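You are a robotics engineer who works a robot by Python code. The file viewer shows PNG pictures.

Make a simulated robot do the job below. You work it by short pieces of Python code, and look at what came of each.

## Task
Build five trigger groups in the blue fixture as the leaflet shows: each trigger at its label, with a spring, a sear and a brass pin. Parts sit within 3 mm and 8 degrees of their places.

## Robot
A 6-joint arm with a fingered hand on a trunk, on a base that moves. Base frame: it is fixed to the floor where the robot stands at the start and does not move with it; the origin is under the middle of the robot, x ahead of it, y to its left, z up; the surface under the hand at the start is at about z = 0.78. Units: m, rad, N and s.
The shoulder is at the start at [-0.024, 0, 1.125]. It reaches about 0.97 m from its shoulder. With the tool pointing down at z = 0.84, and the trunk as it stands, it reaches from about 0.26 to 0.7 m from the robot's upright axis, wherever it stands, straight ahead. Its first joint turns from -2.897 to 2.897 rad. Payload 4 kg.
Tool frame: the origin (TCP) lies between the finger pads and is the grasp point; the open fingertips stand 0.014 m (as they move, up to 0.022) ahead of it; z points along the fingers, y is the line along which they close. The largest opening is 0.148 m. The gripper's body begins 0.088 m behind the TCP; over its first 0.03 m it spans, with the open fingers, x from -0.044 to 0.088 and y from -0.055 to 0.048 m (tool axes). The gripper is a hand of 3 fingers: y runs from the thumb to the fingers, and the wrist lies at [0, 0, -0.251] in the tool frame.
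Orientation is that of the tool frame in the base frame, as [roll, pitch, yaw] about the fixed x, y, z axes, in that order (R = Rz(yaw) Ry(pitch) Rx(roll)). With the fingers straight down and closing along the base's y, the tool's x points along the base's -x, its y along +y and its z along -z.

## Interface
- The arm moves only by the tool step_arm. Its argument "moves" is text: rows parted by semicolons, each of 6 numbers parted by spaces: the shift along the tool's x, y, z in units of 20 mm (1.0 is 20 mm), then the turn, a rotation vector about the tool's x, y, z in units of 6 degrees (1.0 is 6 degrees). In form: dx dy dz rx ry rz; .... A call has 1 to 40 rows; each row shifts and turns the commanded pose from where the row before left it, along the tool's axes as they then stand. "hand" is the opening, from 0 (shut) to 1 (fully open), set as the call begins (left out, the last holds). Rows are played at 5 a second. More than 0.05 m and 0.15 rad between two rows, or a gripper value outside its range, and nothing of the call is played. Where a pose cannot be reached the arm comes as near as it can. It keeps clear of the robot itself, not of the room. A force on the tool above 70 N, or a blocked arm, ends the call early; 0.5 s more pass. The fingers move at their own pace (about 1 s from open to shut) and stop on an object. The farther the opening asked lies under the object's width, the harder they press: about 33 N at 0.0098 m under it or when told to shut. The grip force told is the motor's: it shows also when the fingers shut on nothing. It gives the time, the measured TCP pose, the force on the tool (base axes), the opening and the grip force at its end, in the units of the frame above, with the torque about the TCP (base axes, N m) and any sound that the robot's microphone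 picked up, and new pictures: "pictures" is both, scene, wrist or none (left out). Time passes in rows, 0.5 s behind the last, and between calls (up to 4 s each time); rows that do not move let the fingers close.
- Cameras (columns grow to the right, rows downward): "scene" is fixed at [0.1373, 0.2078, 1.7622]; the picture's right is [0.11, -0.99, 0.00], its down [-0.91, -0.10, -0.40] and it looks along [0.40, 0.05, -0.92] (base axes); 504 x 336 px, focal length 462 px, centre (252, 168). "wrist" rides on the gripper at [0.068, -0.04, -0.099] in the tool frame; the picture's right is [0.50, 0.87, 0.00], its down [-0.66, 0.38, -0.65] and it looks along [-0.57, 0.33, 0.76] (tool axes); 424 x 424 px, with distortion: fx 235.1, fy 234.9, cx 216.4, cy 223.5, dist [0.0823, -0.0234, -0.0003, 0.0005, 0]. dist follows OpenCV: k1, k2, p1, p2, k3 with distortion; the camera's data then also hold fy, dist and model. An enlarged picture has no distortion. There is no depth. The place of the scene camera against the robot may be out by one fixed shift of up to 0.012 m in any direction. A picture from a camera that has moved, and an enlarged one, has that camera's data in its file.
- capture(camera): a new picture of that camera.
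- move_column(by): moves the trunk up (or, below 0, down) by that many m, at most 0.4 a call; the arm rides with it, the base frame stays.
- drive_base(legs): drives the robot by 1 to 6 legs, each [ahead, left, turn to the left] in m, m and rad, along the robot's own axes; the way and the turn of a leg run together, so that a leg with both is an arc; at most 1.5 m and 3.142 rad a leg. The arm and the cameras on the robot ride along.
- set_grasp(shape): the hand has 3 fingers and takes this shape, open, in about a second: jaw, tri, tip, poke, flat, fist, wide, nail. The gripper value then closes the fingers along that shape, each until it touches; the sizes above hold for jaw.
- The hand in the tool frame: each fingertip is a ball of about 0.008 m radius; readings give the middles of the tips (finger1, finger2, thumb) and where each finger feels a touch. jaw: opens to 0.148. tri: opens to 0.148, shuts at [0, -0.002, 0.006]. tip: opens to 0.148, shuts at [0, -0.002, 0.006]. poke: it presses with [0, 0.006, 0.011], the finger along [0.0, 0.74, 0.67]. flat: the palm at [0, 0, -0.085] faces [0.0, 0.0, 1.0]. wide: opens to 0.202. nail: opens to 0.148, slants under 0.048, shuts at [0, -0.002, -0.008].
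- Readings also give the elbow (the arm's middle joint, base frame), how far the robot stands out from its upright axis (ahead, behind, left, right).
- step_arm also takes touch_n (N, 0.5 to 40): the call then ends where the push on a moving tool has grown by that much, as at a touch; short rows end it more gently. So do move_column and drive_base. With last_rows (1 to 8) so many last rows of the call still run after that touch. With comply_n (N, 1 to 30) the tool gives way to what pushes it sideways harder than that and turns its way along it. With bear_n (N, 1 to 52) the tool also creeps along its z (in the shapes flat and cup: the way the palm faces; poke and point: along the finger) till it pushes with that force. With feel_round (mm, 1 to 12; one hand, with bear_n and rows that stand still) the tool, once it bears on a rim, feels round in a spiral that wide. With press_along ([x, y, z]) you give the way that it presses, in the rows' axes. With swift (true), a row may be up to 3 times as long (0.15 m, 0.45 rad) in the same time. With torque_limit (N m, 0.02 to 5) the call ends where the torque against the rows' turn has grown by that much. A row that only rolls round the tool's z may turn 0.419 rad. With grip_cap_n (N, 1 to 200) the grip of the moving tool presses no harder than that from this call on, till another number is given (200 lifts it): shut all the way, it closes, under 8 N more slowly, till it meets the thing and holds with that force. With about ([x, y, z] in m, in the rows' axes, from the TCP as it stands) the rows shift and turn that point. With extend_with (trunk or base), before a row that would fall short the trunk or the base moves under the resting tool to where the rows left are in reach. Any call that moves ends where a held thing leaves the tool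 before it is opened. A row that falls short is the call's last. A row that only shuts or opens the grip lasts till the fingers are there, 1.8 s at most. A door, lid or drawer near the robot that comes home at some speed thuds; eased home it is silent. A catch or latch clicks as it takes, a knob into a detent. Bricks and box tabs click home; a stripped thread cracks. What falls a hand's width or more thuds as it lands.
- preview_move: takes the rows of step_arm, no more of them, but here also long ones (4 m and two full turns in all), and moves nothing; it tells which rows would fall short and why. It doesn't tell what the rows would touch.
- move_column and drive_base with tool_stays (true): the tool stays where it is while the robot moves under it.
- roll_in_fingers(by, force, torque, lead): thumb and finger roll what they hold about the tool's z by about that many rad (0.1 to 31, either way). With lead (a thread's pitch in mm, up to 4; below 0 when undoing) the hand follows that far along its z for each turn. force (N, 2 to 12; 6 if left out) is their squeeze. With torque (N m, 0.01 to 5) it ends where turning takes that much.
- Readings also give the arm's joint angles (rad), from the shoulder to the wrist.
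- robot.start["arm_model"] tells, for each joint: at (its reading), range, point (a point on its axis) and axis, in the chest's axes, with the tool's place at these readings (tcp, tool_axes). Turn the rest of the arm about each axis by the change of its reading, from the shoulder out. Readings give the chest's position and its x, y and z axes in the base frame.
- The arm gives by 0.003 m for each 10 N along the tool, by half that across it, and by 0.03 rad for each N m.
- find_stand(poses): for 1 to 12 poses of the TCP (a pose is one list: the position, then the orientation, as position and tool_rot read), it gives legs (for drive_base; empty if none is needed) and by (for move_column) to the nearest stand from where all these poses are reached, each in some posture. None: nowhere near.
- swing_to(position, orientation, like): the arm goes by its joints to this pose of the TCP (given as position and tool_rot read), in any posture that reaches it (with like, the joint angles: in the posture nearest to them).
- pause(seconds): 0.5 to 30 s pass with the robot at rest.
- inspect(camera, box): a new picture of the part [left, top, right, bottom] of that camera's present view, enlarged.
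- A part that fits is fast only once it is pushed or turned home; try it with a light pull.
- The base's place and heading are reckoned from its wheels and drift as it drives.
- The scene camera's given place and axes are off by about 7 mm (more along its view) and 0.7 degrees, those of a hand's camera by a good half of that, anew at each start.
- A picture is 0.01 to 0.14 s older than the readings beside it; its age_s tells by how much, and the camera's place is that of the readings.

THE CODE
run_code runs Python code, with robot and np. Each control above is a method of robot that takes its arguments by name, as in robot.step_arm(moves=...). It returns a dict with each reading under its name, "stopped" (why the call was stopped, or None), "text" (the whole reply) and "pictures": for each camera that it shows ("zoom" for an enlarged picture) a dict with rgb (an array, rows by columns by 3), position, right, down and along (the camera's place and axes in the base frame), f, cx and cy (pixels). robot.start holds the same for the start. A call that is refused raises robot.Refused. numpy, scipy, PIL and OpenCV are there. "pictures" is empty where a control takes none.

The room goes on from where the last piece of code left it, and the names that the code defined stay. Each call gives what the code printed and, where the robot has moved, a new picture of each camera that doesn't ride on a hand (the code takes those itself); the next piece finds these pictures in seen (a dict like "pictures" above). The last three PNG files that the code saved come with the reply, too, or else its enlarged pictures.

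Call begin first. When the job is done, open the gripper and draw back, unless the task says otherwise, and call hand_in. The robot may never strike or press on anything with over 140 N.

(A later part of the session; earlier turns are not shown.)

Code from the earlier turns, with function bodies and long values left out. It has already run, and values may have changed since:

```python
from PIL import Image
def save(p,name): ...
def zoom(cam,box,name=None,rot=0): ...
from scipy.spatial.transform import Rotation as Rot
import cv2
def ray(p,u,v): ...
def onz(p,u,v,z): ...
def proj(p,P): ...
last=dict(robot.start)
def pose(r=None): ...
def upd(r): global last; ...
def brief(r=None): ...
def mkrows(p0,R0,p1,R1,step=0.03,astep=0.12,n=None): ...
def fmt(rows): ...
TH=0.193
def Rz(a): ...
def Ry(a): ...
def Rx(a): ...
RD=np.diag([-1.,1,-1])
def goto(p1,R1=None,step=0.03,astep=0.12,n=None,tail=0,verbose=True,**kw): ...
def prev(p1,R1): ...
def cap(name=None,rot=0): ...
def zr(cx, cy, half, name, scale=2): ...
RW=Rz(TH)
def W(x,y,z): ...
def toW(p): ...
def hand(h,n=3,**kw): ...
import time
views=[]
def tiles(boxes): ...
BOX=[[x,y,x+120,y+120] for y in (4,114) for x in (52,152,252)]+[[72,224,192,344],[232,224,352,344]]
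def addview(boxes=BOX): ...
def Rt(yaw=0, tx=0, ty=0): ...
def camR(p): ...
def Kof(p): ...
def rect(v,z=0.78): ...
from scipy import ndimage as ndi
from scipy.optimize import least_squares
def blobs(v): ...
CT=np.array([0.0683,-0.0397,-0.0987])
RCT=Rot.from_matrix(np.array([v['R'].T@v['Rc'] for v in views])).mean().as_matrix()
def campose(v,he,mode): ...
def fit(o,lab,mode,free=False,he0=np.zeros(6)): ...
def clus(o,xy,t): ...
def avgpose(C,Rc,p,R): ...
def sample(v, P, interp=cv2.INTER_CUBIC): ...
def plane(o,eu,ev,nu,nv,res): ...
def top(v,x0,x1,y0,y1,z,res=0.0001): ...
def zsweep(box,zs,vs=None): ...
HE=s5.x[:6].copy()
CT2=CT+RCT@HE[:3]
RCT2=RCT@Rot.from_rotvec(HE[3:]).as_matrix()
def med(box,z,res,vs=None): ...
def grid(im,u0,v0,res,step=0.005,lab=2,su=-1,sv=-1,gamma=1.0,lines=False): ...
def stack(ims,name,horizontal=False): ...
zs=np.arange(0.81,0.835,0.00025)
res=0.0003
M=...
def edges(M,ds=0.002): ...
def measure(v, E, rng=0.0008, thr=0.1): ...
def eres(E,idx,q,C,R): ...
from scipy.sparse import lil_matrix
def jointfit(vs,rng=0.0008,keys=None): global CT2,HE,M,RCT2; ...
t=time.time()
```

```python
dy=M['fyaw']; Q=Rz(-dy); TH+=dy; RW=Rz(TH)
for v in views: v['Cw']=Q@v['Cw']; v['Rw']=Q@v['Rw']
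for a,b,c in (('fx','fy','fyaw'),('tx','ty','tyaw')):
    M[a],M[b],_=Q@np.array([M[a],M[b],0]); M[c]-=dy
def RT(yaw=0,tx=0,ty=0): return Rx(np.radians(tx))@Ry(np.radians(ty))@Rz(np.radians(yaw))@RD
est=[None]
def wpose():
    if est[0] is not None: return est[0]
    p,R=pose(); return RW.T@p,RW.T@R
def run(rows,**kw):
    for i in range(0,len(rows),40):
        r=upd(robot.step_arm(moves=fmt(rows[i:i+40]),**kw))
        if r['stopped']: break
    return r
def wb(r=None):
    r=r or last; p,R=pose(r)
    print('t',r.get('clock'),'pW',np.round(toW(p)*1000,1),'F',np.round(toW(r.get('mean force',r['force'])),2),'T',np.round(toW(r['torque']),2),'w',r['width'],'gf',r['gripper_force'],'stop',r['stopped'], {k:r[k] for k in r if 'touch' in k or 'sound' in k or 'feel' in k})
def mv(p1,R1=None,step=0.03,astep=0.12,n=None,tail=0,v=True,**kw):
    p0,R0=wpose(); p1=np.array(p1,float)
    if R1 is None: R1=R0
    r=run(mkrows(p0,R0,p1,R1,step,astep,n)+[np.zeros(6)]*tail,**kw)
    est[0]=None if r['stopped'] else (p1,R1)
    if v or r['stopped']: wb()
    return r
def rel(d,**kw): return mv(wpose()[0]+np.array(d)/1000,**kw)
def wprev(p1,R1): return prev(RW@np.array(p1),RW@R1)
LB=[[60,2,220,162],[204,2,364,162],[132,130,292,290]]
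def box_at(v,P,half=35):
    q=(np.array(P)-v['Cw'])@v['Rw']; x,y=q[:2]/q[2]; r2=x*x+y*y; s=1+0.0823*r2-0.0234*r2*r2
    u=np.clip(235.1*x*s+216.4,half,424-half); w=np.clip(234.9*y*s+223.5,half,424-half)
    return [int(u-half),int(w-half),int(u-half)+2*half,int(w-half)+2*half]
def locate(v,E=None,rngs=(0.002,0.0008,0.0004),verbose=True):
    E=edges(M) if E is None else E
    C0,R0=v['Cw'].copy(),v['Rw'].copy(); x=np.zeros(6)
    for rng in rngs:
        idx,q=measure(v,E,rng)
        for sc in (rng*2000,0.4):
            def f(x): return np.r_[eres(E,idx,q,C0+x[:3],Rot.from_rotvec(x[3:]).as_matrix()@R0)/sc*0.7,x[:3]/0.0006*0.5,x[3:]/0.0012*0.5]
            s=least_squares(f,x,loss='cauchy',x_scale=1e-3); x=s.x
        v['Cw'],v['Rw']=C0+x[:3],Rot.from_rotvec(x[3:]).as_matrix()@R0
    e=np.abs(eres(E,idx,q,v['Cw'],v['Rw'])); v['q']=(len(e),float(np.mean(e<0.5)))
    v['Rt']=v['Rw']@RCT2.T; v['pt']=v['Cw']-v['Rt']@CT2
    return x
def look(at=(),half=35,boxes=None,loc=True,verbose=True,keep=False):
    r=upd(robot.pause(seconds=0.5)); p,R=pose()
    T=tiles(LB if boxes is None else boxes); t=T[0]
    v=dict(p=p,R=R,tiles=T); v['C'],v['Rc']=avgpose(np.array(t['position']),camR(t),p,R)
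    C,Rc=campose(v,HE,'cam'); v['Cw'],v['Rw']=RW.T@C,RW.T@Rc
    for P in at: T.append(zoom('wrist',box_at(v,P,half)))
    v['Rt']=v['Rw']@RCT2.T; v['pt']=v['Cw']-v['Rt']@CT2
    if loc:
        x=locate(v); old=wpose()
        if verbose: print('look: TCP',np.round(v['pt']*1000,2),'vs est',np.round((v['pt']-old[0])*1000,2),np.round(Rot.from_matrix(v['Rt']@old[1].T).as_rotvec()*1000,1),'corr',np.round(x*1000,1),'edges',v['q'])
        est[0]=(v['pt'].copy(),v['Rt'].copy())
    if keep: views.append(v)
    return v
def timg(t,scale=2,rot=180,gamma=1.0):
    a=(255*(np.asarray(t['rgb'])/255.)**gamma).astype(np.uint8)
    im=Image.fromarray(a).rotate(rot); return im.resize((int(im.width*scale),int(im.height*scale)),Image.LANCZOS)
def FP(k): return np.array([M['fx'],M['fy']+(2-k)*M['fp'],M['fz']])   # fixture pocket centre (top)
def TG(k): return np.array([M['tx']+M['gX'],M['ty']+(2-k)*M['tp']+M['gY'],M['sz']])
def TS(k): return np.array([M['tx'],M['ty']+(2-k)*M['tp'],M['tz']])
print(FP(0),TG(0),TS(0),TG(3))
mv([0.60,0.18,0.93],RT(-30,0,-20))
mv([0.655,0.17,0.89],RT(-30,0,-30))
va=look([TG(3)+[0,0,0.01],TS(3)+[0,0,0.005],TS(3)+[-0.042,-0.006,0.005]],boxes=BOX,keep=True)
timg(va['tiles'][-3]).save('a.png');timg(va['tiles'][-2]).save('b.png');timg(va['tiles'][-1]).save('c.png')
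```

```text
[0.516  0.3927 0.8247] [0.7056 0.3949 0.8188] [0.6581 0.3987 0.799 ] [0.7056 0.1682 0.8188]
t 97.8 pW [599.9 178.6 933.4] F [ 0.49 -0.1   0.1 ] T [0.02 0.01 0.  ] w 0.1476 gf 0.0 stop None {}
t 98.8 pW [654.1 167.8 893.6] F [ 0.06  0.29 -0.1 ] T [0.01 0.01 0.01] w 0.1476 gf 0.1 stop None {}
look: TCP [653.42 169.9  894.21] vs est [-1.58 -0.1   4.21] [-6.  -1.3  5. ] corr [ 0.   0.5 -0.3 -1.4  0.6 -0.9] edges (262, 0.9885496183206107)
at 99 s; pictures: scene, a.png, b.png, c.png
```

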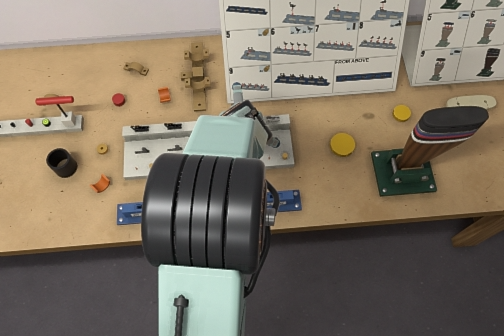

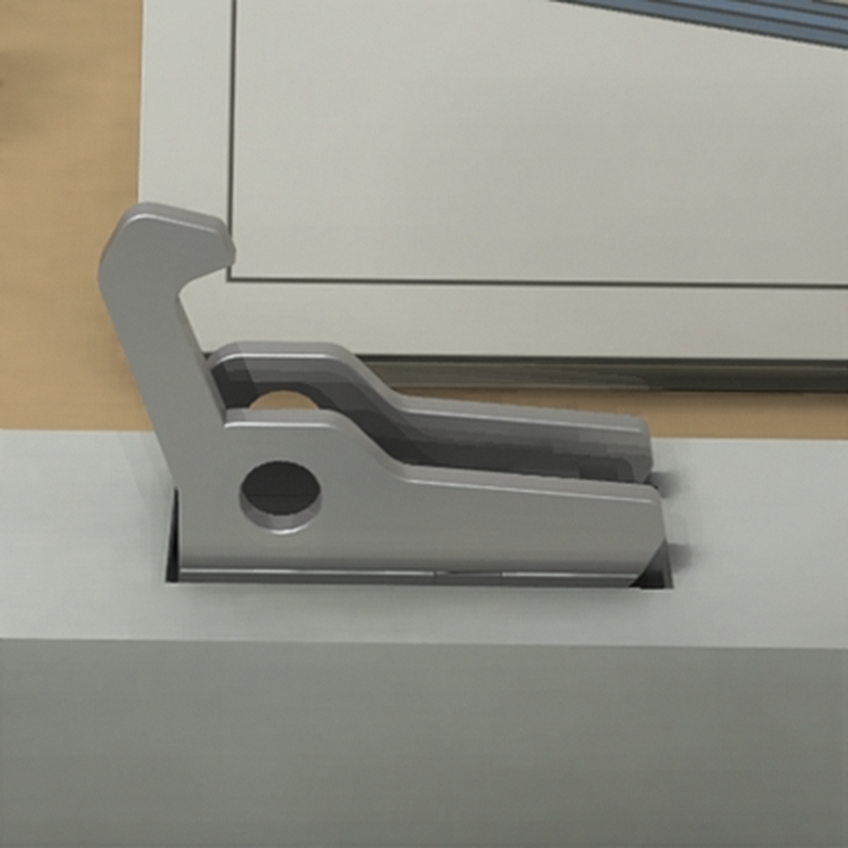

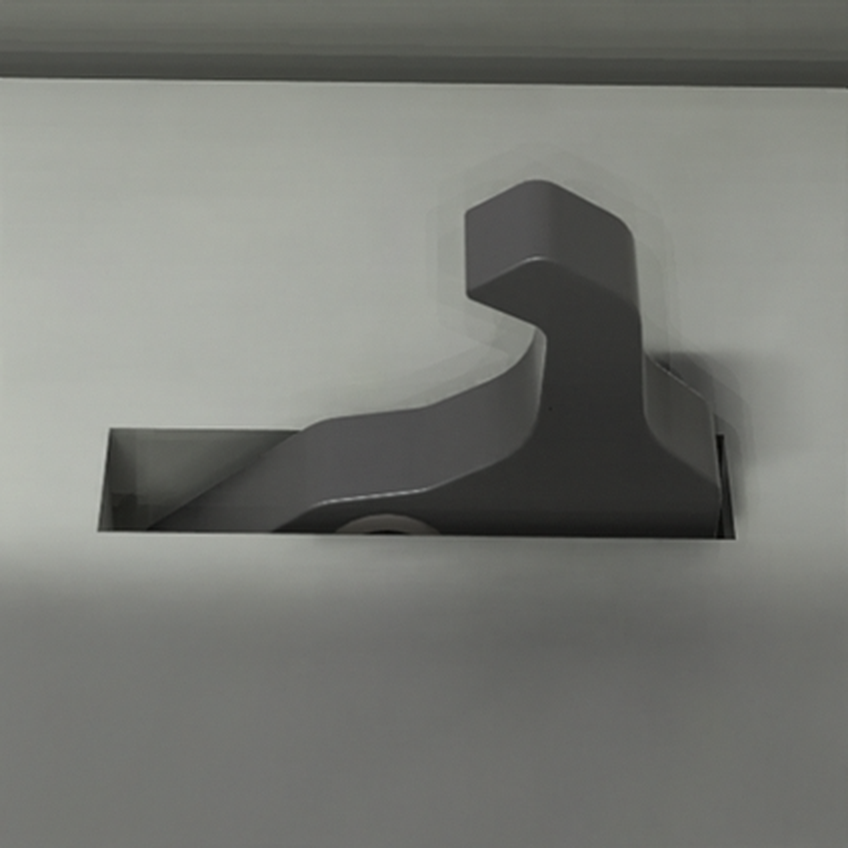

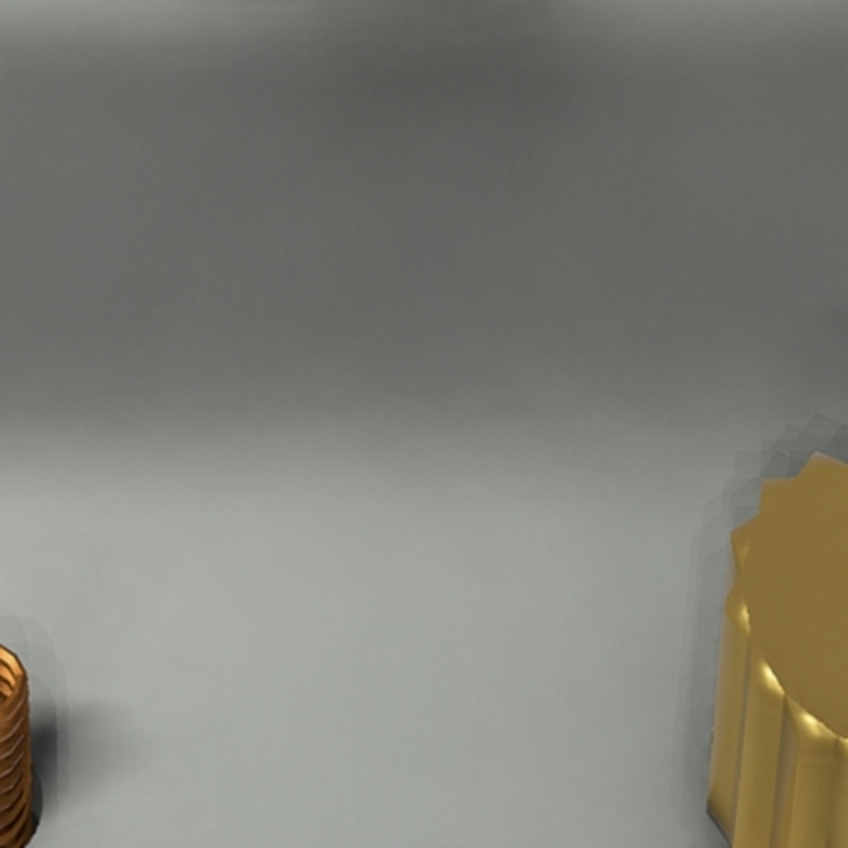

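```python
def side(v,O,y0,y1,z0,z1,dx,res=0.00005,gamma=0.8,step=0.002,lab=1):
    im,m=sample(v,plane(O+[dx,y1,z1],[0,-1,0],[0,0,-1],int(round((y1-y0)/res)),int(round((z1-z0)/res)),res))
    return grid(im,y1,z1,res,step=step,lab=lab,gamma=gamma,lines=True)
def topv(v,O,x0,x1,y0,y1,dz,res=0.00005,gamma=0.8,step=0.002,lab=1,lines=True):
    im,m=sample(v,plane(O+[x1,y1,dz],[0,-1,0],[-1,0,0],int(round((y1-y0)/res)),int(round((x1-x0)/res)),res))
    return grid(im,y1,x1,res,step=step,lab=lab,gamma=gamma,lines=lines)
side(va,TG(3),-0.022,0.028,-0.004,0.032,-0.0051).save('a.png')
side(va,TS(3),-0.022,0.022,-0.004,0.026,-0.0027).save('b.png')
mv([0.57,0.165,0.87],RT(-30,0,-30))
def SPn(k): return TS(k)+[-0.0418,0.0114,0]
def PNn(k): return TS(k)+[-0.0418,-0.0245,0]
vb=look([SPn(3)+[0,0,0.004],PNn(3)+[0,0,0.007]],boxes=BOX,keep=True)
stack([side(vb,SPn(3),-0.008,0.008,-0.004,0.022,0,res=0.00004),side(vb,PNn(3),-0.01,0.01,-0.004,0.022,0,res=0.00004)],'c.png',True)
```

```text
t 100.1 pW [607.1 165.6 881.4] F [ 0.2  -0.04 -0.4 ] T [ 0.03  0.01 -0.04] w 0.1476 gf 0.1 stop None {}
look: TCP [606.45 167.29 880.99] vs est [36.45  2.29 10.99] [ 4.7 10.2 -4.1] corr [-0.2  1.  -0.5 -0.5 -1.5 -0.2] edges (337, 0.9970326409495549)
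at 101 s; pictures: scene, a.png, b.png, c.png
```

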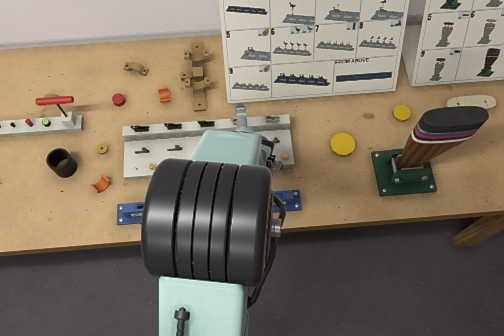

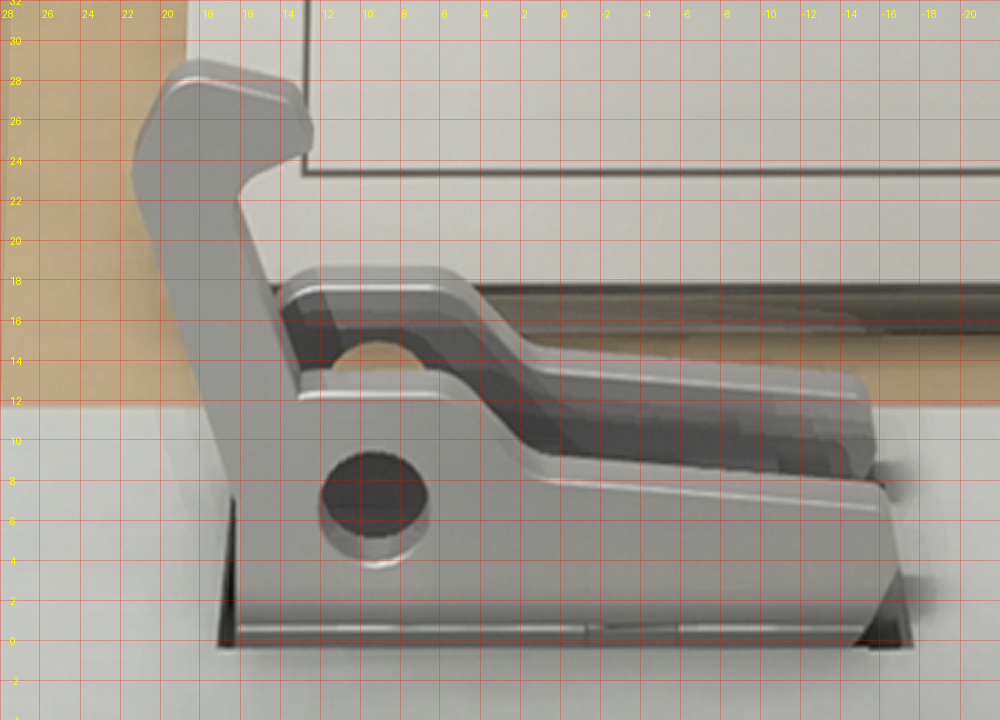

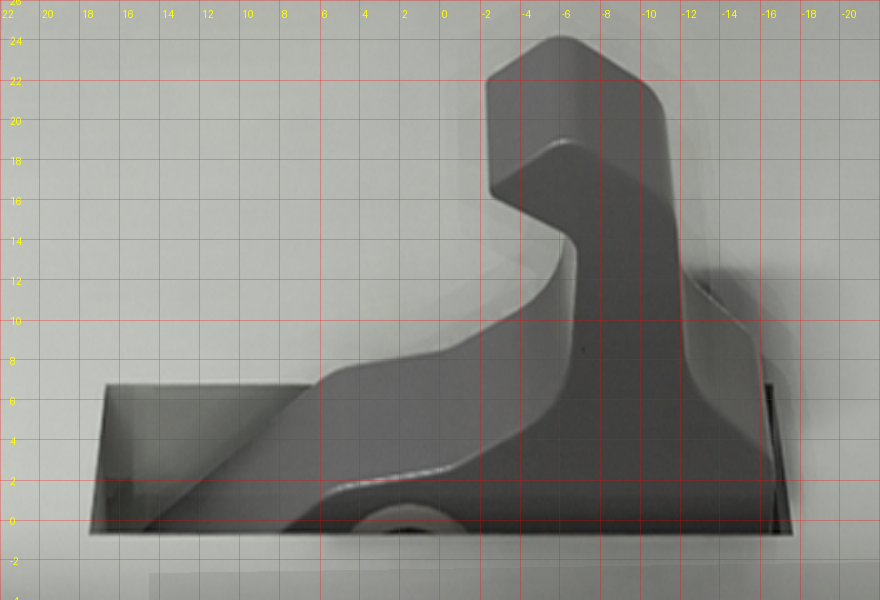

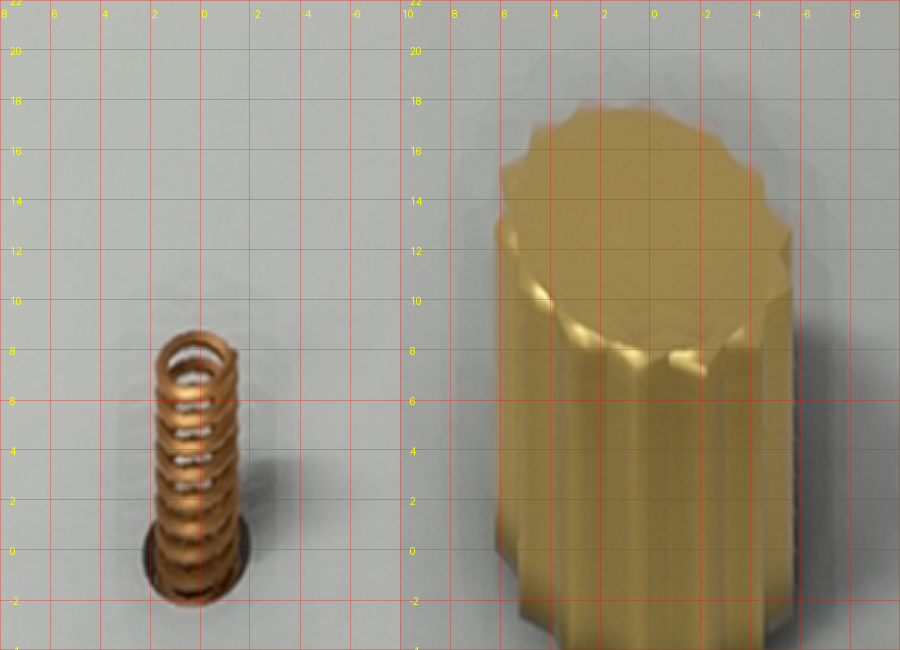

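```python
print(last['joint angles'], robot.start['arm_model']['range'])
print(wprev([0.57,0.165,0.87],RT(-30,0,-30)))
def P6(p,R): return [float(x) for x in np.r_[RW@np.array(p),Rot.from_matrix(RW@R).as_euler('xyz')]]
for yaw in (-90,30,-30):
  for k in (0,2,4):
    ps=[P6(PNn(k)+[0,0,0.015],RT(yaw)),P6(PNn(k)+[0,0,0.06],RT(yaw)),P6(FP(k)+[-0.022,0.009,0.006],RT(yaw,0,-90)),P6(FP(k)+[-0.06,0.009,0.02],RT(yaw,0,-90))]
    r=robot.find_stand(poses=ps); print(yaw,k,r['text'])
```

```text
[0.175, 0.569, 0.0, 1.958, 1.765, 0.117, -2.962] [[-2.86234, 2.86234], [-1.46608, 2.05949], [0.0, 0.0], [0.03491, 2.56563], [-2.86234, 2.86234], [-2.00713, 2.00713], [-3.00197, 3.00197]]
would fall short: row 1 (row 1: joint 6 at its end (1 is at the shoulder); short by 0.03 m and 0.017 rad; another posture of the arm reaches the last pose; with extend_with the robot looks for a place from which the rows are in reach)
fingertips at the last pose, as now bent (base frame): [[0.482, 0.336, 0.842], [0.601, 0.288, 0.904], [0.511, 0.197, 0.842]]
-90 0 legs: [[0.075, -0.075, 0.0]]
by: 0.0
-90 2 legs: [[0.075, 0.225, 0.0]]
by: 0.0
-90 4 legs: [[0.075, 0.075, 0.0]]
by: 0.0
30 0 legs: [[0.075, -0.075, 0.0]]
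by: 0.0
30 2 legs: [[0.075, 0.225, 0.0]]
by: 0.0
30 4 legs: [[0.075, 0.075, 0.0]]
by: 0.0
-30 0 legs: [[0.075, -0.075, 0.0]]
by: 0.0
-30 2 legs: [[0.075, 0.225, 0.0]]
by: 0.0
-30 4 legs: [[0.075, 0.075, 0.0]]
by: 0.0
at 101 s; pictures: scene
```

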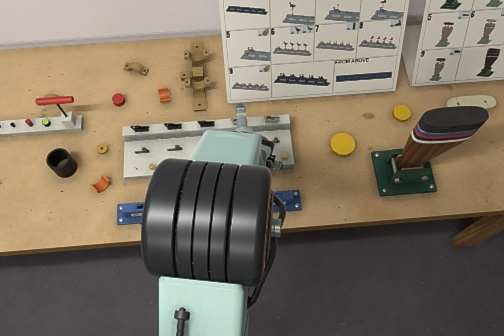

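```python
AM=robot.start['arm_model']; AQ=np.array(AM['at']);AP=np.array(AM['point']);AA=np.array(AM['axis']);AR=np.array(AM['range'])
JI=[0,1,3,4,5,6]
def chest(r=None):
    r=r or last; return RW.T@np.array(r['chest position']),RW.T@np.array(r['chest axes']).T
def fk(q,ch=None,pts=False):
    c,Rc=ch or chest(); R=Rc.copy();t=c.copy();P=[];A=[]
    for i in JI:
        P.append(R@AP[i]+t);A.append(R@AA[i]/np.linalg.norm(AA[i]))
        Ri=Rot.from_rotvec(AA[i]/np.linalg.norm(AA[i])*(q[i]-AQ[i])).as_matrix()
        t=t+R@(AP[i]-Ri@AP[i]);R=R@Ri
    p=R@np.array(AM['tcp'])+t; Rt_=R@np.array(AM['tool_axes']).T
    return (p,Rt_,np.array(P),np.array(A)) if pts else (p,Rt_)
def ik(p,R,q,ch=None):
    q=np.array(q,float)
    for it in range(60):
        p0,R0,P,A=fk(q,ch,True); e=np.r_[p-p0,Rot.from_matrix(R@R0.T).as_rotvec()]
        if np.abs(e).max()<1e-4: break
        J=np.c_[np.cross(A,p0-P),A].T; dq=J.T@np.linalg.solve(J@J.T+1e-5*np.eye(6),e)
        q[JI]+=dq*min(1,0.3/np.abs(dq).max())
    return q,np.abs(e).max()
def jpath(way,q=None,ch=None,start=None,show=True):
    q=np.array(last['joint angles'] if q is None else q,float); p0,R0=start or wpose(); out=[]
    for p1,R1 in way:
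        p1=np.array(p1,float);rv=Rot.from_matrix(R0.T@R1).as_rotvec();n=max(1,int(max(np.linalg.norm(p1-p0)/0.02,np.linalg.norm(rv)/0.08)))
        seg=[];em=0
        for i in range(1,n+1):
            q,e=ik(p0+(p1-p0)*i/n,R0@Rot.from_rotvec(rv*i/n).as_matrix(),q,ch);seg.append(q);em=max(em,e)
        seg=np.array(seg);mg=np.minimum(seg-AR[:,0],AR[:,1]-seg)[:,JI].min()
        if show: print(np.round(q[JI],2),'margin %.2f min|q5| %.2f err %.4f'%(mg,np.abs(seg[:,5]).min(),em))
        out.append((mg,np.abs(seg[:,5]).min(),em));p0,R0=p1,R1
    return q,np.array(out)
_mv=mv
def mv(p1,R1=None,v=True,**kw):
    r=_mv(p1,R1,v=v,**kw)
    if not r['stopped']:
        e=np.linalg.norm(toW(r['position'])+DOFF-np.array(p1))
        if e>0.006 or 'short' in r['text']:
            print('!!! off by',e,r['text'][-300:]); est[0]=None; raise RuntimeError('fell short')
    return r
DOFF=np.zeros(3)
print(fk(last['joint angles'])[0],wpose()[0],chest())
jpath([([0.62,0.17,0.93],RT(-30,0,-20)),([0.60,0.2,0.93],RT(-60))])
```

```text
[0.6074 0.1667 0.8806] [0.6065 0.1673 0.881 ] (array([-0.0018,  0.255 ,  1.129 ]), array([[ 0.9911,  0.0161,  0.1322],
       [-0.016 ,  0.9999, -0.0021],
       [-0.1322,  0.    ,  0.9912]]))
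[ 0.15  0.52  1.77  0.2   0.38 -1.39] margin 0.69 min|q5| 0.20 err 0.0001
[ 0.08  0.62  1.51  0.01  0.88 -0.63] margin 0.83 min|q5| 0.45 err 0.0001
at 101 s; pictures: none, as the robot has not moved
```

```python
mv([0.62,0.17,0.93],RT(-30,0,-20),astep=0.04,step=0.01); mv([0.60,0.2,0.93],RT(-60)); print(last['joint angles'])
R1=RT(-150); off=R1@CT2
p1=TG(3)+[0,-0.012,0]-off; p1[2]=0.875
jpath([(p1+[0,0,0.04],R1),(p1,R1)]); print(p1)
mv(p1+[0,0,0.04],R1); mv(p1,R1)
vc=look([TG(3)+[0,0,0.003]],boxes=BOX,keep=True)
print(vc['Cw']-TG(3))
topv(vc,TG(3),-0.01,0.01,-0.022,0.026,0.002,res=0.00004,gamma=0.6).save('a.png')
timg(vc['tiles'][-1],gamma=0.6).save('b.png')
```

```text
t 102.2 pW [620.6 166.5 929.8] F [ 1.16  0.18 -0.3 ] T [ 0.01  0.02 -0.01] w 0.1476 gf 0.0 stop None {}
t 103.7 pW [601.6 199.3 926.5] F [0.02 0.61 0.5 ] T [ 0.01 -0.    0.03] w 0.1476 gf 0.0 stop None {}
[0.08, 0.627, 0.0, 1.508, 0.014, 0.869, -0.628]
[0.24 0.86 1.08 0.04 1.07 0.78] margin 0.94 min|q5| 0.89 err 0.0001
[0.24 0.92 1.09 0.04 1.01 0.77] margin 0.97 min|q5| 1.01 err 0.0000
[0.6631 0.0907 0.875 ]
t 107.0 pW [664.6  89.4 913.7] F [0.49 0.41 0.  ] T [ 0.01 -0.   -0.02] w 0.1476 gf 0.0 stop None {}
t 107.8 pW [665.1  91.3 873.9] F [-0.69  0.65  0.7 ] T [ 0.02  0.02 -0.05] w 0.1476 gf 0.1 stop None {}
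look: TCP [664.64  90.91 874.86] vs est [ 1.5   0.21 -0.14] [-3.9 -2.2  3.2] corr [-0.2 -0.2  0.4  0.6 -0.  -0.5] edges (229, 0.9475982532751092)
[ 0.0011 -0.0113  0.156 ]
at 108 s; pictures: scene, a.png, b.png
```

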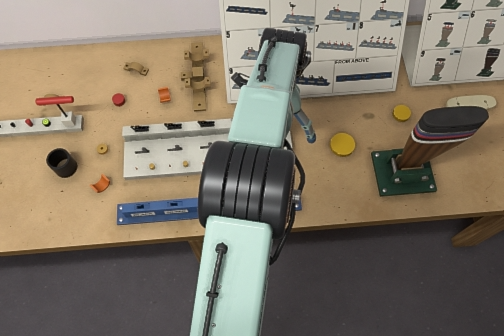

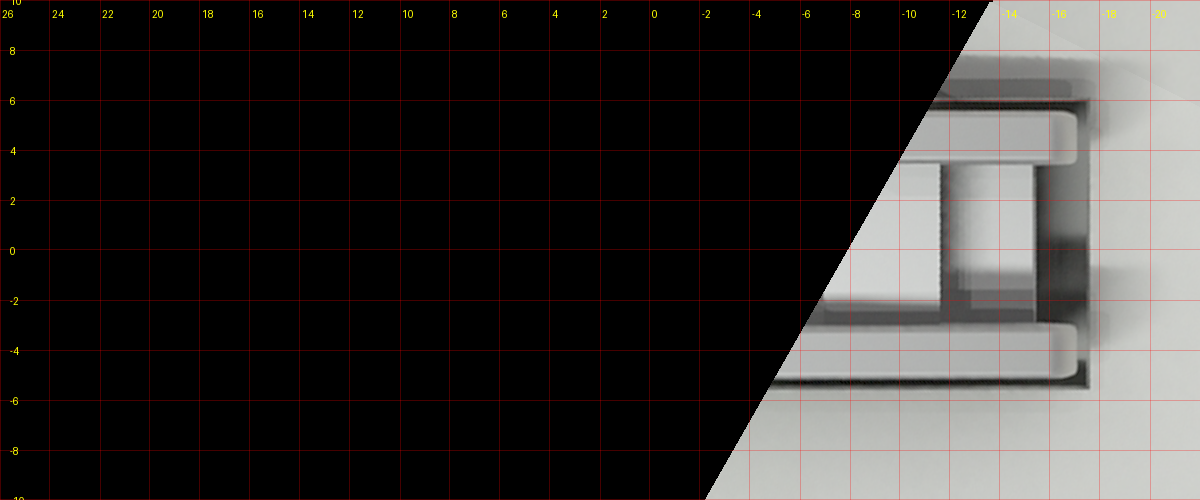

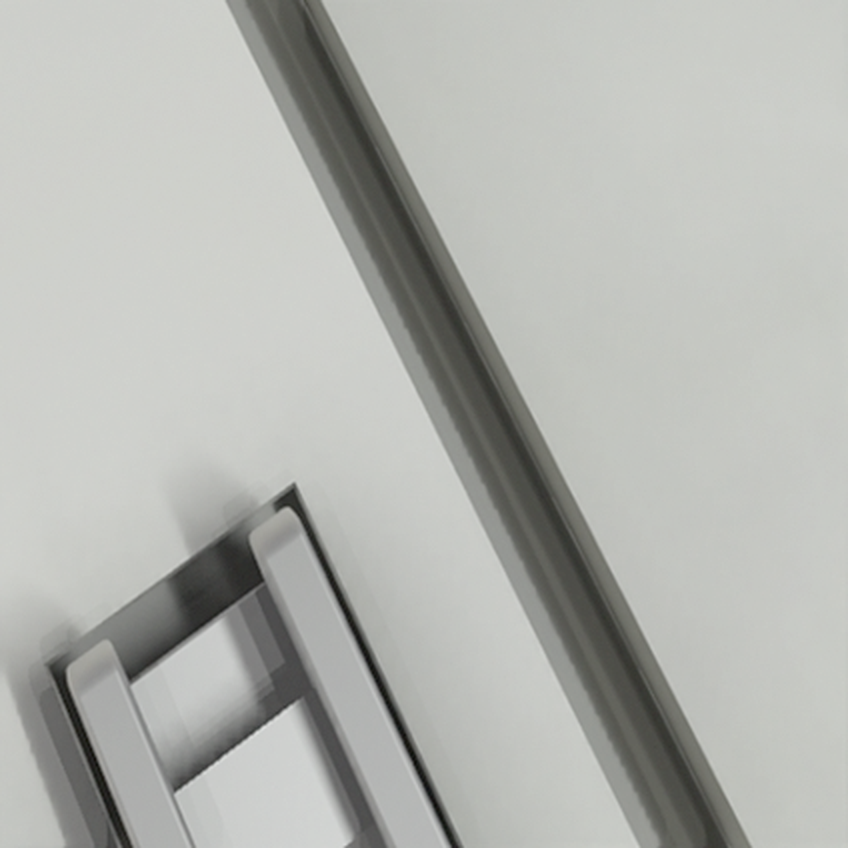

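```python
rel([0,38,0])
vd=look([TG(3)+[0,0,0.003]],boxes=BOX,keep=True)
print(vd['Cw']-TG(3))
a=topv(vd,TG(3),-0.009,0.009,-0.022,0.026,0.002,res=0.00004,gamma=0.9)
rel([0,45,0])
ve=look([TG(3)+[0,0,0.003]],boxes=BOX,keep=True)
print(ve['Cw']-TG(3))
b=topv(ve,TG(3),-0.009,0.009,-0.022,0.026,0.002,res=0.00004,gamma=0.9)
stack([a,b],'a.png')
timg(ve['tiles'][-1],gamma=0.9).save('b.png')
```

```text
t 109.2 pW [663.8 128.9 874.3] F [-0.61  0.02  0.3 ] T [0.03 0.05 0.  ] w 0.1476 gf 0.0 stop None {}
look: TCP [663.74 128.86 874.39] vs est [-0.9  -0.05 -0.47] [-0.3 -0.   0. ] corr [-0.4  0.3  0.2  1.3  0.   0.1] edges (338, 0.9763313609467456)
[0.0002 0.0267 0.1555]
t 110.5 pW [665.3 173.4 874.1] F [0.29 0.45 0.  ] T [ 0.05  0.02 -0.01] w 0.1476 gf 0.0 stop None {}
look: TCP [665.68 174.3  875.25] vs est [1.94 0.44 0.86] [-0.  -0.1 -0.3] corr [0.1 0.3 0.7 0.2 0.7 1.2] edges (448, 0.96875)
[0.0021 0.0722 0.1564]
at 111 s; pictures: scene, a.png, b.png
```

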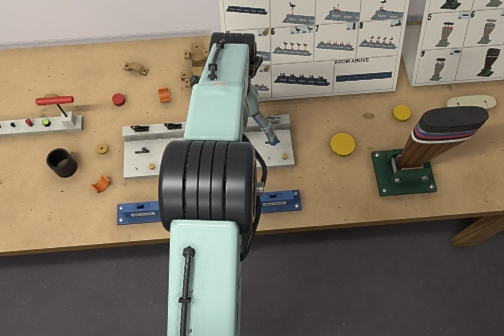

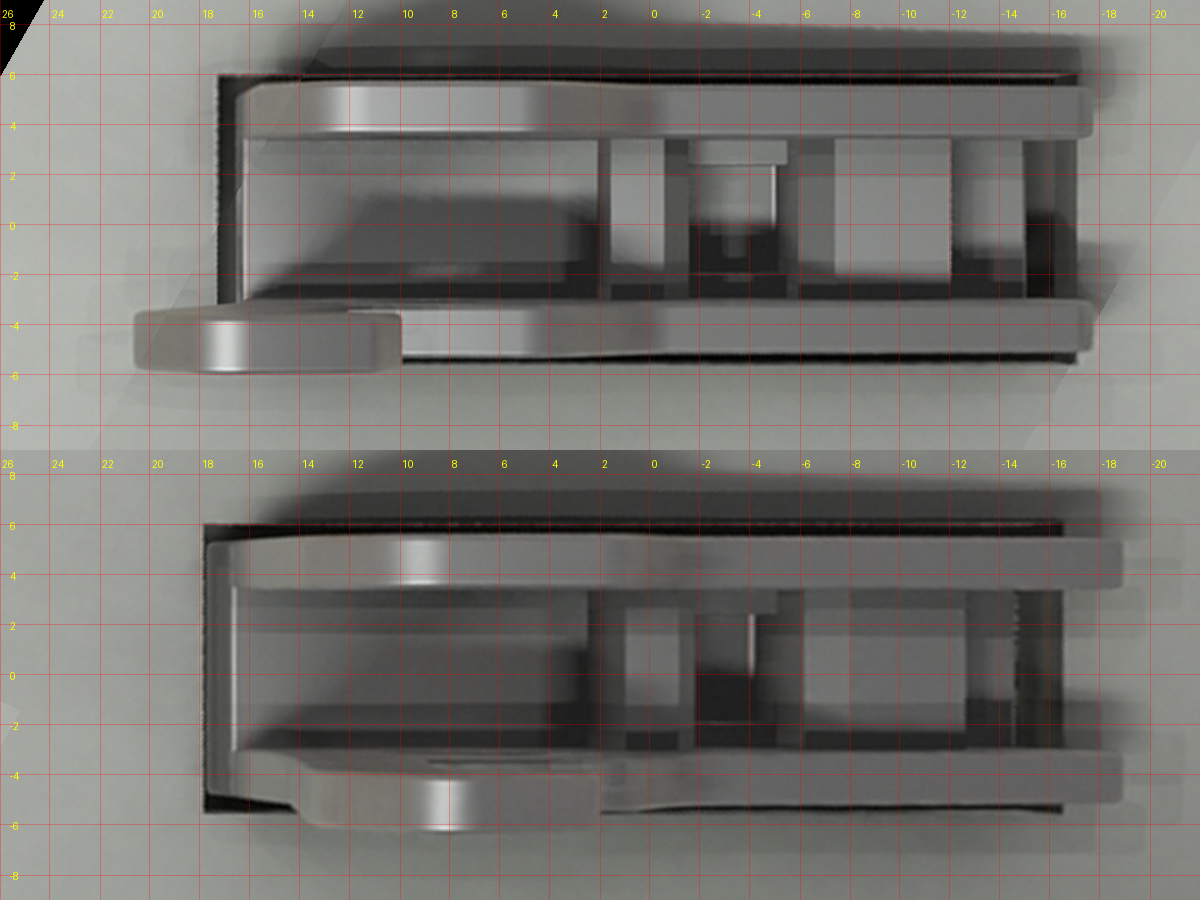

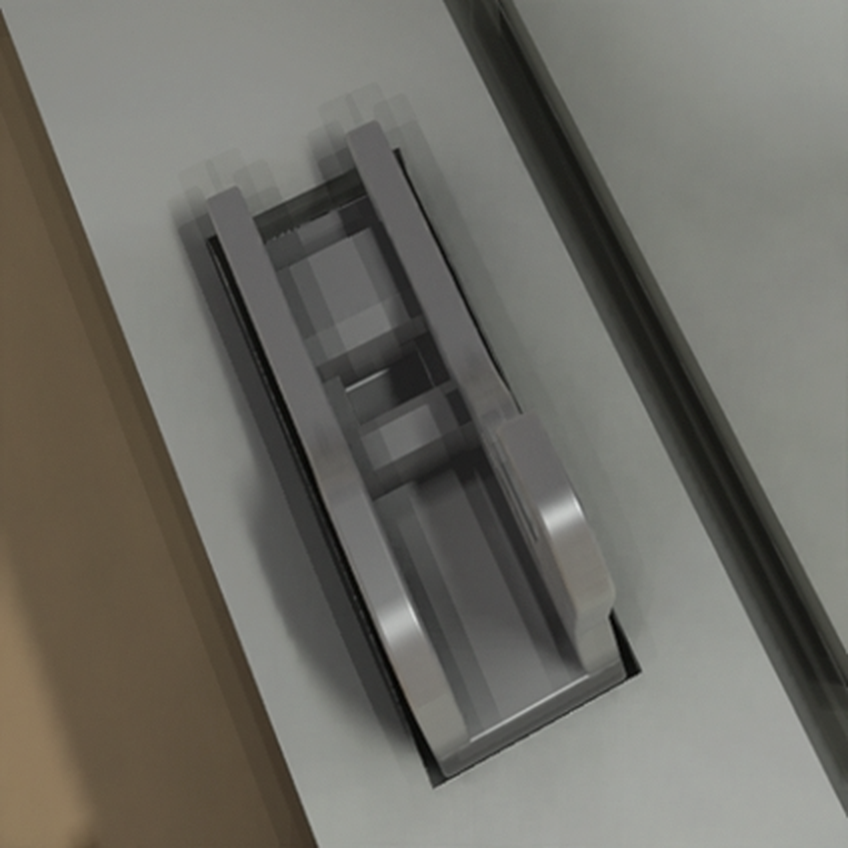

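```python
for p1,R1 in [([0.62,0.36,0.88],RT(-90)),([0.53,0.40,0.87],RT(-30)),([0.52,0.40,0.875],RT(50)),([0.52,0.12,0.87],RT(-100)),([0.56,0.10,0.89],RT(20))]:
    _,o_=jpath([(p1,R1)],show=False); assert o_[:,0].min()>0.1 and o_[:,1].min()>0.25
    mv(p1,R1,v=False); v=look(boxes=BOX,keep=True)
jointfit(views,0.0006); jointfit(views,0.0004)
print(CT2)
for v in views: v['Rt']=v['Rw']@RCT2.T; v['pt']=v['Cw']-v['Rt']@CT2
est[0]=(views[-1]['pt'].copy(),views[-1]['Rt'].copy())
print(np.array([v['pt']-toW(v['p']) for v in views])*1000)
```

```text
look: TCP [619.7  358.03 879.16] vs est [-0.3  -1.97 -0.84] [2.8 1.  2.5] corr [ 0.2 -0.6  0.6  1.4  0.5  0.5] edges (452, 0.9911504424778761)
look: TCP [530.73 400.09 869.91] vs est [ 0.73  0.09 -0.09] [-3.3 -2.8 -0.3] corr [ 0.1 -1.1  0.1  0.1 -0.1 -0.6] edges (457, 0.9956236323851203)
look: TCP [519.54 398.92 873.8 ] vs est [-0.46 -1.08 -1.2 ] [ 0.8 -0.1 -3.4] corr [ 1.  -1.1 -0.1 -0.1 -0.1 -0. ] edges (264, 0.9924242424242424)
look: TCP [521.36 121.73 868.36] vs est [ 1.36  1.73 -1.64] [ 2.6 -0.1  1.5] corr [ 0.3  0.8  0.4  0.5  0.5 -0.8] edges (336, 0.9940476190476191)
look: TCP [560.59 100.83 890.25] vs est [0.59 0.83 0.25] [2.6 1.4 1. ] corr [-0.7  0.4 -0.8 -0.5 -1.8  0.7] edges (818, 0.991442542787286)
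n [835, 768, 786, 892, 821, 843, 855, 574, 637, 717, 722, 943, 273, 354, 238, 344, 462, 463, 461, 286, 317, 823] med px [0.05, 0.05, 0.06, 0.08, 0.06, 0.09, 0.04, 0.08, 0.06, 0.07, 0.04, 0.08, 0.09, 0.09, 0.04, 0.06, 0.05, 0.04, 0.11, 0.06, 0.05, 0.06]
{'fx': 515.57, 'fy': 249.58, 'fyaw': 1.22, 'fz': 824.14, 'fp': 71.91, 'pL': 17.21, 'pW': 5.61, 'bW': 10.01, 'bY1': 186.39, 'bY0': -183.18, 'ffz': 821.08, 'sY1': 11.62, 'sY0': -4.58, 'sW': 3.72, 'tx': 658.37, 'ty': 247.76, 'tyaw': 1.18, 'tz': 798.19, 'tp': 75.91, 'qL': 17.58, 'qW': 3.29, 'tF': -59.93, 'tY1': 193.38, 'tY0': -196.16, 'sz': 818.15, 'sF': 35.94, 'sB': 59.95, 'gX': 47.68, 'gY': -3.81} HE [ 4.2903  1.4605 -0.9321] [-0.182  -0.3131 -0.4004]
n [826, 763, 811, 885, 815, 865, 849, 568, 624, 710, 717, 1000, 263, 337, 229, 338, 446, 453, 458, 264, 336, 817] med px [0.04, 0.04, 0.06, 0.08, 0.05, 0.09, 0.04, 0.07, 0.06, 0.07, 0.04, 0.08, 0.09, 0.08, 0.03, 0.05, 0.05, 0.04, 0.1, 0.05, 0.04, 0.06]
{'fx': 515.57, 'fy': 249.58, 'fyaw': 1.26, 'fz': 824.13, 'fp': 71.91, 'pL': 17.2, 'pW': 5.61, 'bW': 10.01, 'bY1': 186.38, 'bY0': -183.18, 'ffz': 821.07, 'sY1': 11.62, 'sY0': -4.58, 'sW': 3.72, 'tx': 658.37, 'ty': 247.76, 'tyaw': 1.21, 'tz': 798.18, 'tp': 75.91, 'qL': 17.58, 'qW': 3.29, 'tF': -59.93, 'tY1': 193.39, 'tY0': -196.17, 'sz': 818.13, 'sF': 35.95, 'sB': 59.96, 'gX': 47.69, 'gY': -3.73} HE [ 4.2907  1.4572 -0.9311] [-0.1816 -0.312  -0.4021]
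[ 0.07   -0.0357 -0.1004]
[[ 0.1826  0.7991 -0.7317]
 [-0.7036  0.4688  0.45  ]
 [-0.0193 -0.1624 -1.2483]
 [-0.2021  0.5282  0.0277]
 [-0.0901 -0.3702 -0.0176]
 [-0.018  -0.5289 -0.5208]
 [ 0.4158 -0.0924  0.3859]
 [ 0.3569  0.3745  0.3241]
 [ 0.1046 -0.8991  0.0324]
 [-0.5864 -0.1311  0.189 ]
 [-0.2871  0.4755  0.4201]
 [-0.4567 -0.2821  0.5783]
 [ 0.0447  0.1339 -0.124 ]
 [-0.5029  1.0065 -0.1018]
 [-0.1338 -0.7621  0.6007]
 [ 0.2905 -0.259  -0.    ]
 [ 0.3034  0.6584  0.7616]
 [ 0.6959  0.7596  0.3839]
 [ 0.2863 -0.4086  0.3343]
 [ 0.6891 -0.4154 -0.259 ]
 [ 0.1538  0.8277  0.0472]
 [ 0.1787  0.1819 -0.9757]]
at 129 s; pictures: scene, 323_zoom.png, 324_zoom.png, 325_zoom.png
```

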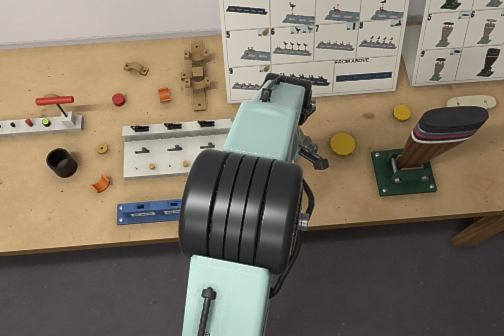

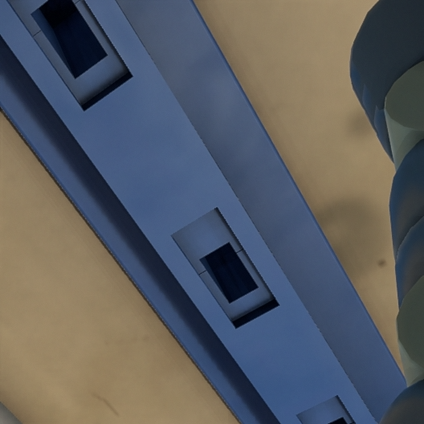

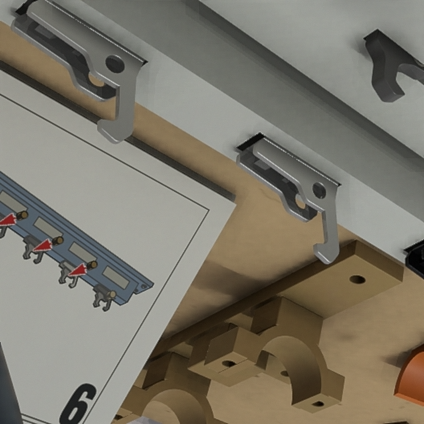

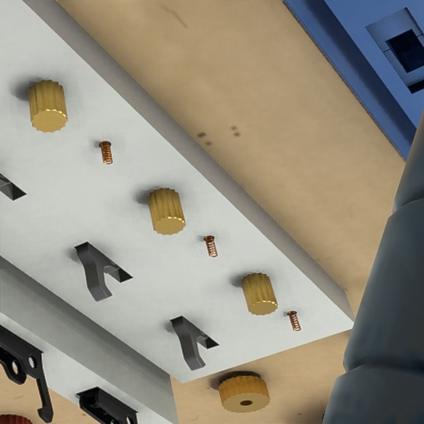

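```python
dy=M['fyaw']; Q=Rz(-dy); TH+=dy; RW=Rz(TH)
for v in views:
    v['Cw']=Q@v['Cw']; v['Rw']=Q@v['Rw']; v['Rt']=Q@v['Rt']; v['pt']=Q@v['pt']
for a,b,c in (('fx','fy','fyaw'),('tx','ty','tyaw')):
    M[a],M[b],_=Q@np.array([M[a],M[b],0]); M[c]-=dy
est[0]=(views[-1]['pt'].copy(),views[-1]['Rt'].copy())
M['gX']+=0.00022   # centre of the 11.5 mm tray pocket
M['gW']=0.00582
import inspect as _i
_edges=edges
def edges(M):
    M2=dict(M); M2['gX']=M['gX']-0.00022; return _edges(M2)
def SPn(k): return TS(k)+[-0.0420,0.0116,0]
def PNn(k): return TS(k)+[-0.0420,-0.0244,0]
sv=dict(tiles=[zoom('scene',[115,190,205,250])]); stack([timg(sv['tiles'][0],1,0),timg(zoom('scene',[200,180,290,240]),1,0)],'a.png',True)
upd(robot.set_grasp(shape='tip')); hand(0.03)
P=FP(2)+[0,0.036,0]
mv(P+[0,0,0.05],RT(-90)); mv(P+[0,0,0.02]); v=look()
r=mv(P+[0,0,0.008],step=0.001,touch_n=1.5); print(r['text'])
v=look(at=[P],half=50); print((v['pt']-P)*1000, last['mean force'],last['fingertips']); timg(v['tiles'][-1],1.5).save('b.png')
rel([0,0,20])
```

```text
t 137.0 pW [515.5 282.7 872.9] F [ 0.82  0.04 -0.3 ] T [0.01 0.01 0.01] w 0.0062 gf 0.1 stop None {}
t 137.9 pW [514.8 284.6 844.9] F [-0.26 -0.25  0.  ] T [0.02 0.03 0.01] w 0.006 gf 0.2 stop None {}
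look: TCP [514.86 284.42 844.71] vs est [-1.03 -0.51  0.58] [-1.3 -2.2 -0.3] corr [ 0.3 -0.5  0.1 -0.2  0.1  0.6] edges (302, 0.9801324503311258)
t 140.4 pW [514.5 284.2 839. ] F [ 0.2  -0.04  1.1 ] T [ 0.03 -0.01 -0.04] w 0.0055 gf 0.1 stop stopped in row 8: the force on the tool changed by as much as was asked; the commanded pose now lies on the row's line, as far along as the tool got {'touch': [[0.0076, 0.0036, 0.015], None, None]}
clock: 140.4
position: [0.4485, 0.3799, 0.839]
tool_rot: [3.138, 0.001, 1.767]
force: [0.2, 0.0, 1.1]
torque: [0.03, 0.0, -0.04]
width: 0.0055
gripper_force: 0.1
shape: tip
fingertips: [[0.0083, 0.0055, 0.0059], [-0.0092, 0.005, 0.0065], [-0.0001, -0.0116, 0.0063]]
touch: [[0.0076, 0.0036, 0.015], -, -]
joint angles: [-0.079, 0.623, 0.0, 1.871, -0.024, 0.511, 0.084]
elbow: [0.2554, 0.3283, 1.3698]
joints allow a turn about the tool's z of: [2.793, -2.967]
trunk travel left (down, up): [-0.275, 0.042]
robot x, y, heading: [0.0017, 0.2581, 0.185]
stands out: [0.512, 0.278, 0.371, 0.26]
chest position: [-0.0517, 0.2497, 1.129]
chest axes: [[0.9751, 0.1782, -0.1322], [-0.1797, 0.9837, 0.0], [0.13, 0.0237, 0.9912]]
stopped in row 8: the force on the tool changed by as much as was asked; the commanded pose now lies on the row's line, as far along as the tool got
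look: TCP [514.96 283.92 839.17] vs est [ 0.45 -0.26  0.17] [-0.3  1.1  1.6] corr [-0.1 -0.2  0.3  0.   0.9  1.4] edges (301, 0.9568106312292359)
[-0.9287 -1.0126 15.035 ] [0.24, 0.06, 1.63] [[0.0083, 0.0055, 0.0059], [-0.0092, 0.005, 0.0065], [-0.0001, -0.0116, 0.0063]]
t 141.6 pW [514.7 284.7 858.4] F [-0.04 -0.2   0.6 ] T [-0.02  0.01  0.01] w 0.0062 gf 0.1 stop None {}
at 142 s; pictures: scene, a.png, b.png
```

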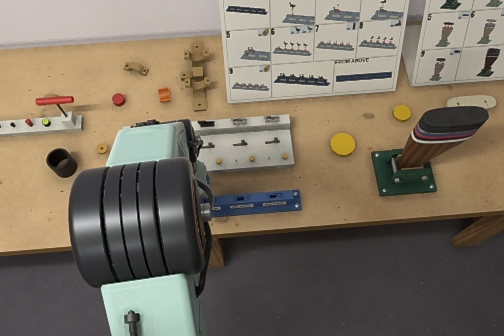

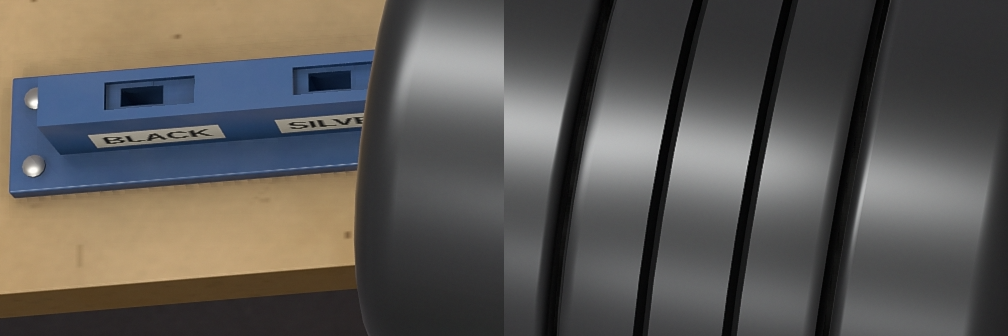

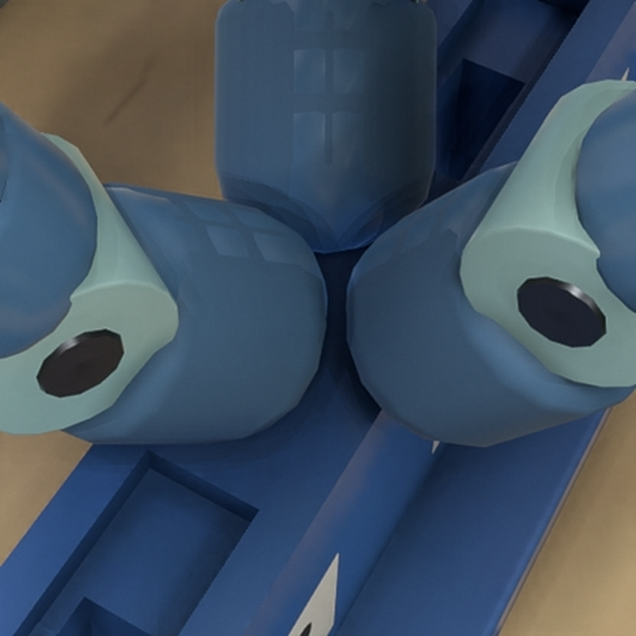

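```python
def fine(p,R,tol=0.00025,atol=0.003,maxit=4,at=(),**kw):
    p=np.array(p,float)
    for it in range(maxit):
        if it or np.linalg.norm(wpose()[0]-p)>1e-5: mv(p,R,v=False,step=0.02,**kw)
        v=look(at=at)
        if np.linalg.norm(v['pt']-p)<tol and np.linalg.norm(Rot.from_matrix(v['Rt']@R.T).as_rotvec())<atol: break
    return v
def blank(): Image.new('RGB',(8,8)).save('z.png')
RG=RT(-30)
mv([0.55,0.30,0.90],RT(-60)); hand(0.25)
G=TG(0)+[-0.007,0.0045,0.0155]
print(jpath([(G+[0,0,0.06],RG),(G,RG)])[0])
mv(G+[0,0,0.06],RG)
v=fine(G+[0,0,0.025],RG,tol=0.0001,maxit=6)
t=zoom('wrist',[140,110,290,260]); timg(t,1.5).save('a.png')
```

```text
t 143.1 pW [548.6 300.2 901.3] F [-0.39 -0.43 -0.2 ] T [0.01 0.04 0.01] w 0.0063 gf 0.1 stop None {}
[-0.23  1.    0.85 -0.03  1.16 -0.82] margin 0.82 min|q5| 0.75 err 0.0000
[-0.23  1.1   0.84 -0.03  1.07 -0.82] margin 0.81 min|q5| 1.07 err 0.0000
[-0.2304  1.0961  0.      0.844  -0.0345  1.0725 -0.8197]
t 145.9 pW [700.3 398.5 894.4] F [ 0.39  0.43 -0.6 ] T [ 0.   -0.03  0.01] w 0.0381 gf 0.0 stop None {}
look: TCP [698.61 398.48 858.41] vs est [-0.99 -1.04 -0.22] [-4.2  5.3 -0.5] corr [-0.  -0.8  0.6 -0.2  0.7  0.7] edges (110, 0.9818181818181818)
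look: TCP [699.84 399.46 858.55] vs est [ 0.24 -0.06 -0.09] [ 4.3 -4.4 -0.5] corr [ 0.5 -0.3  0.2  0.4 -1.1  1.1] edges (110, 0.9818181818181818)
look: TCP [699.86 399.44 858.48] vs est [ 0.26 -0.08 -0.16] [ 4.1 -3.7 -0.5] corr [ 0.6 -0.2  0.2  0.3 -0.4  1.1] edges (107, 0.9626168224299065)
look: TCP [699.49 399.37 858.95] vs est [-0.11 -0.14  0.32] [-3.4  5.3 -0.5] corr [-0.3 -0.2 -0.1  0.7  0.1  1.4] edges (111, 0.972972972972973)
look: TCP [699.62 399.4  859.03] vs est [ 0.02 -0.11  0.39] [-3.8 -3.3 -0.3] corr [-0.5 -0.2 -0.5  0.4 -0.   0.8] edges (111, 1.0)
look: TCP [700.14 399.69 857.58] vs est [ 0.54  0.18 -1.05] [-0.3  3.9  0.4] corr [ 0.4 -0.8 -0.2 -0.1  0.5 -0.1] edges (106, 0.9716981132075472)
at 152 s; pictures: scene, a.png
```

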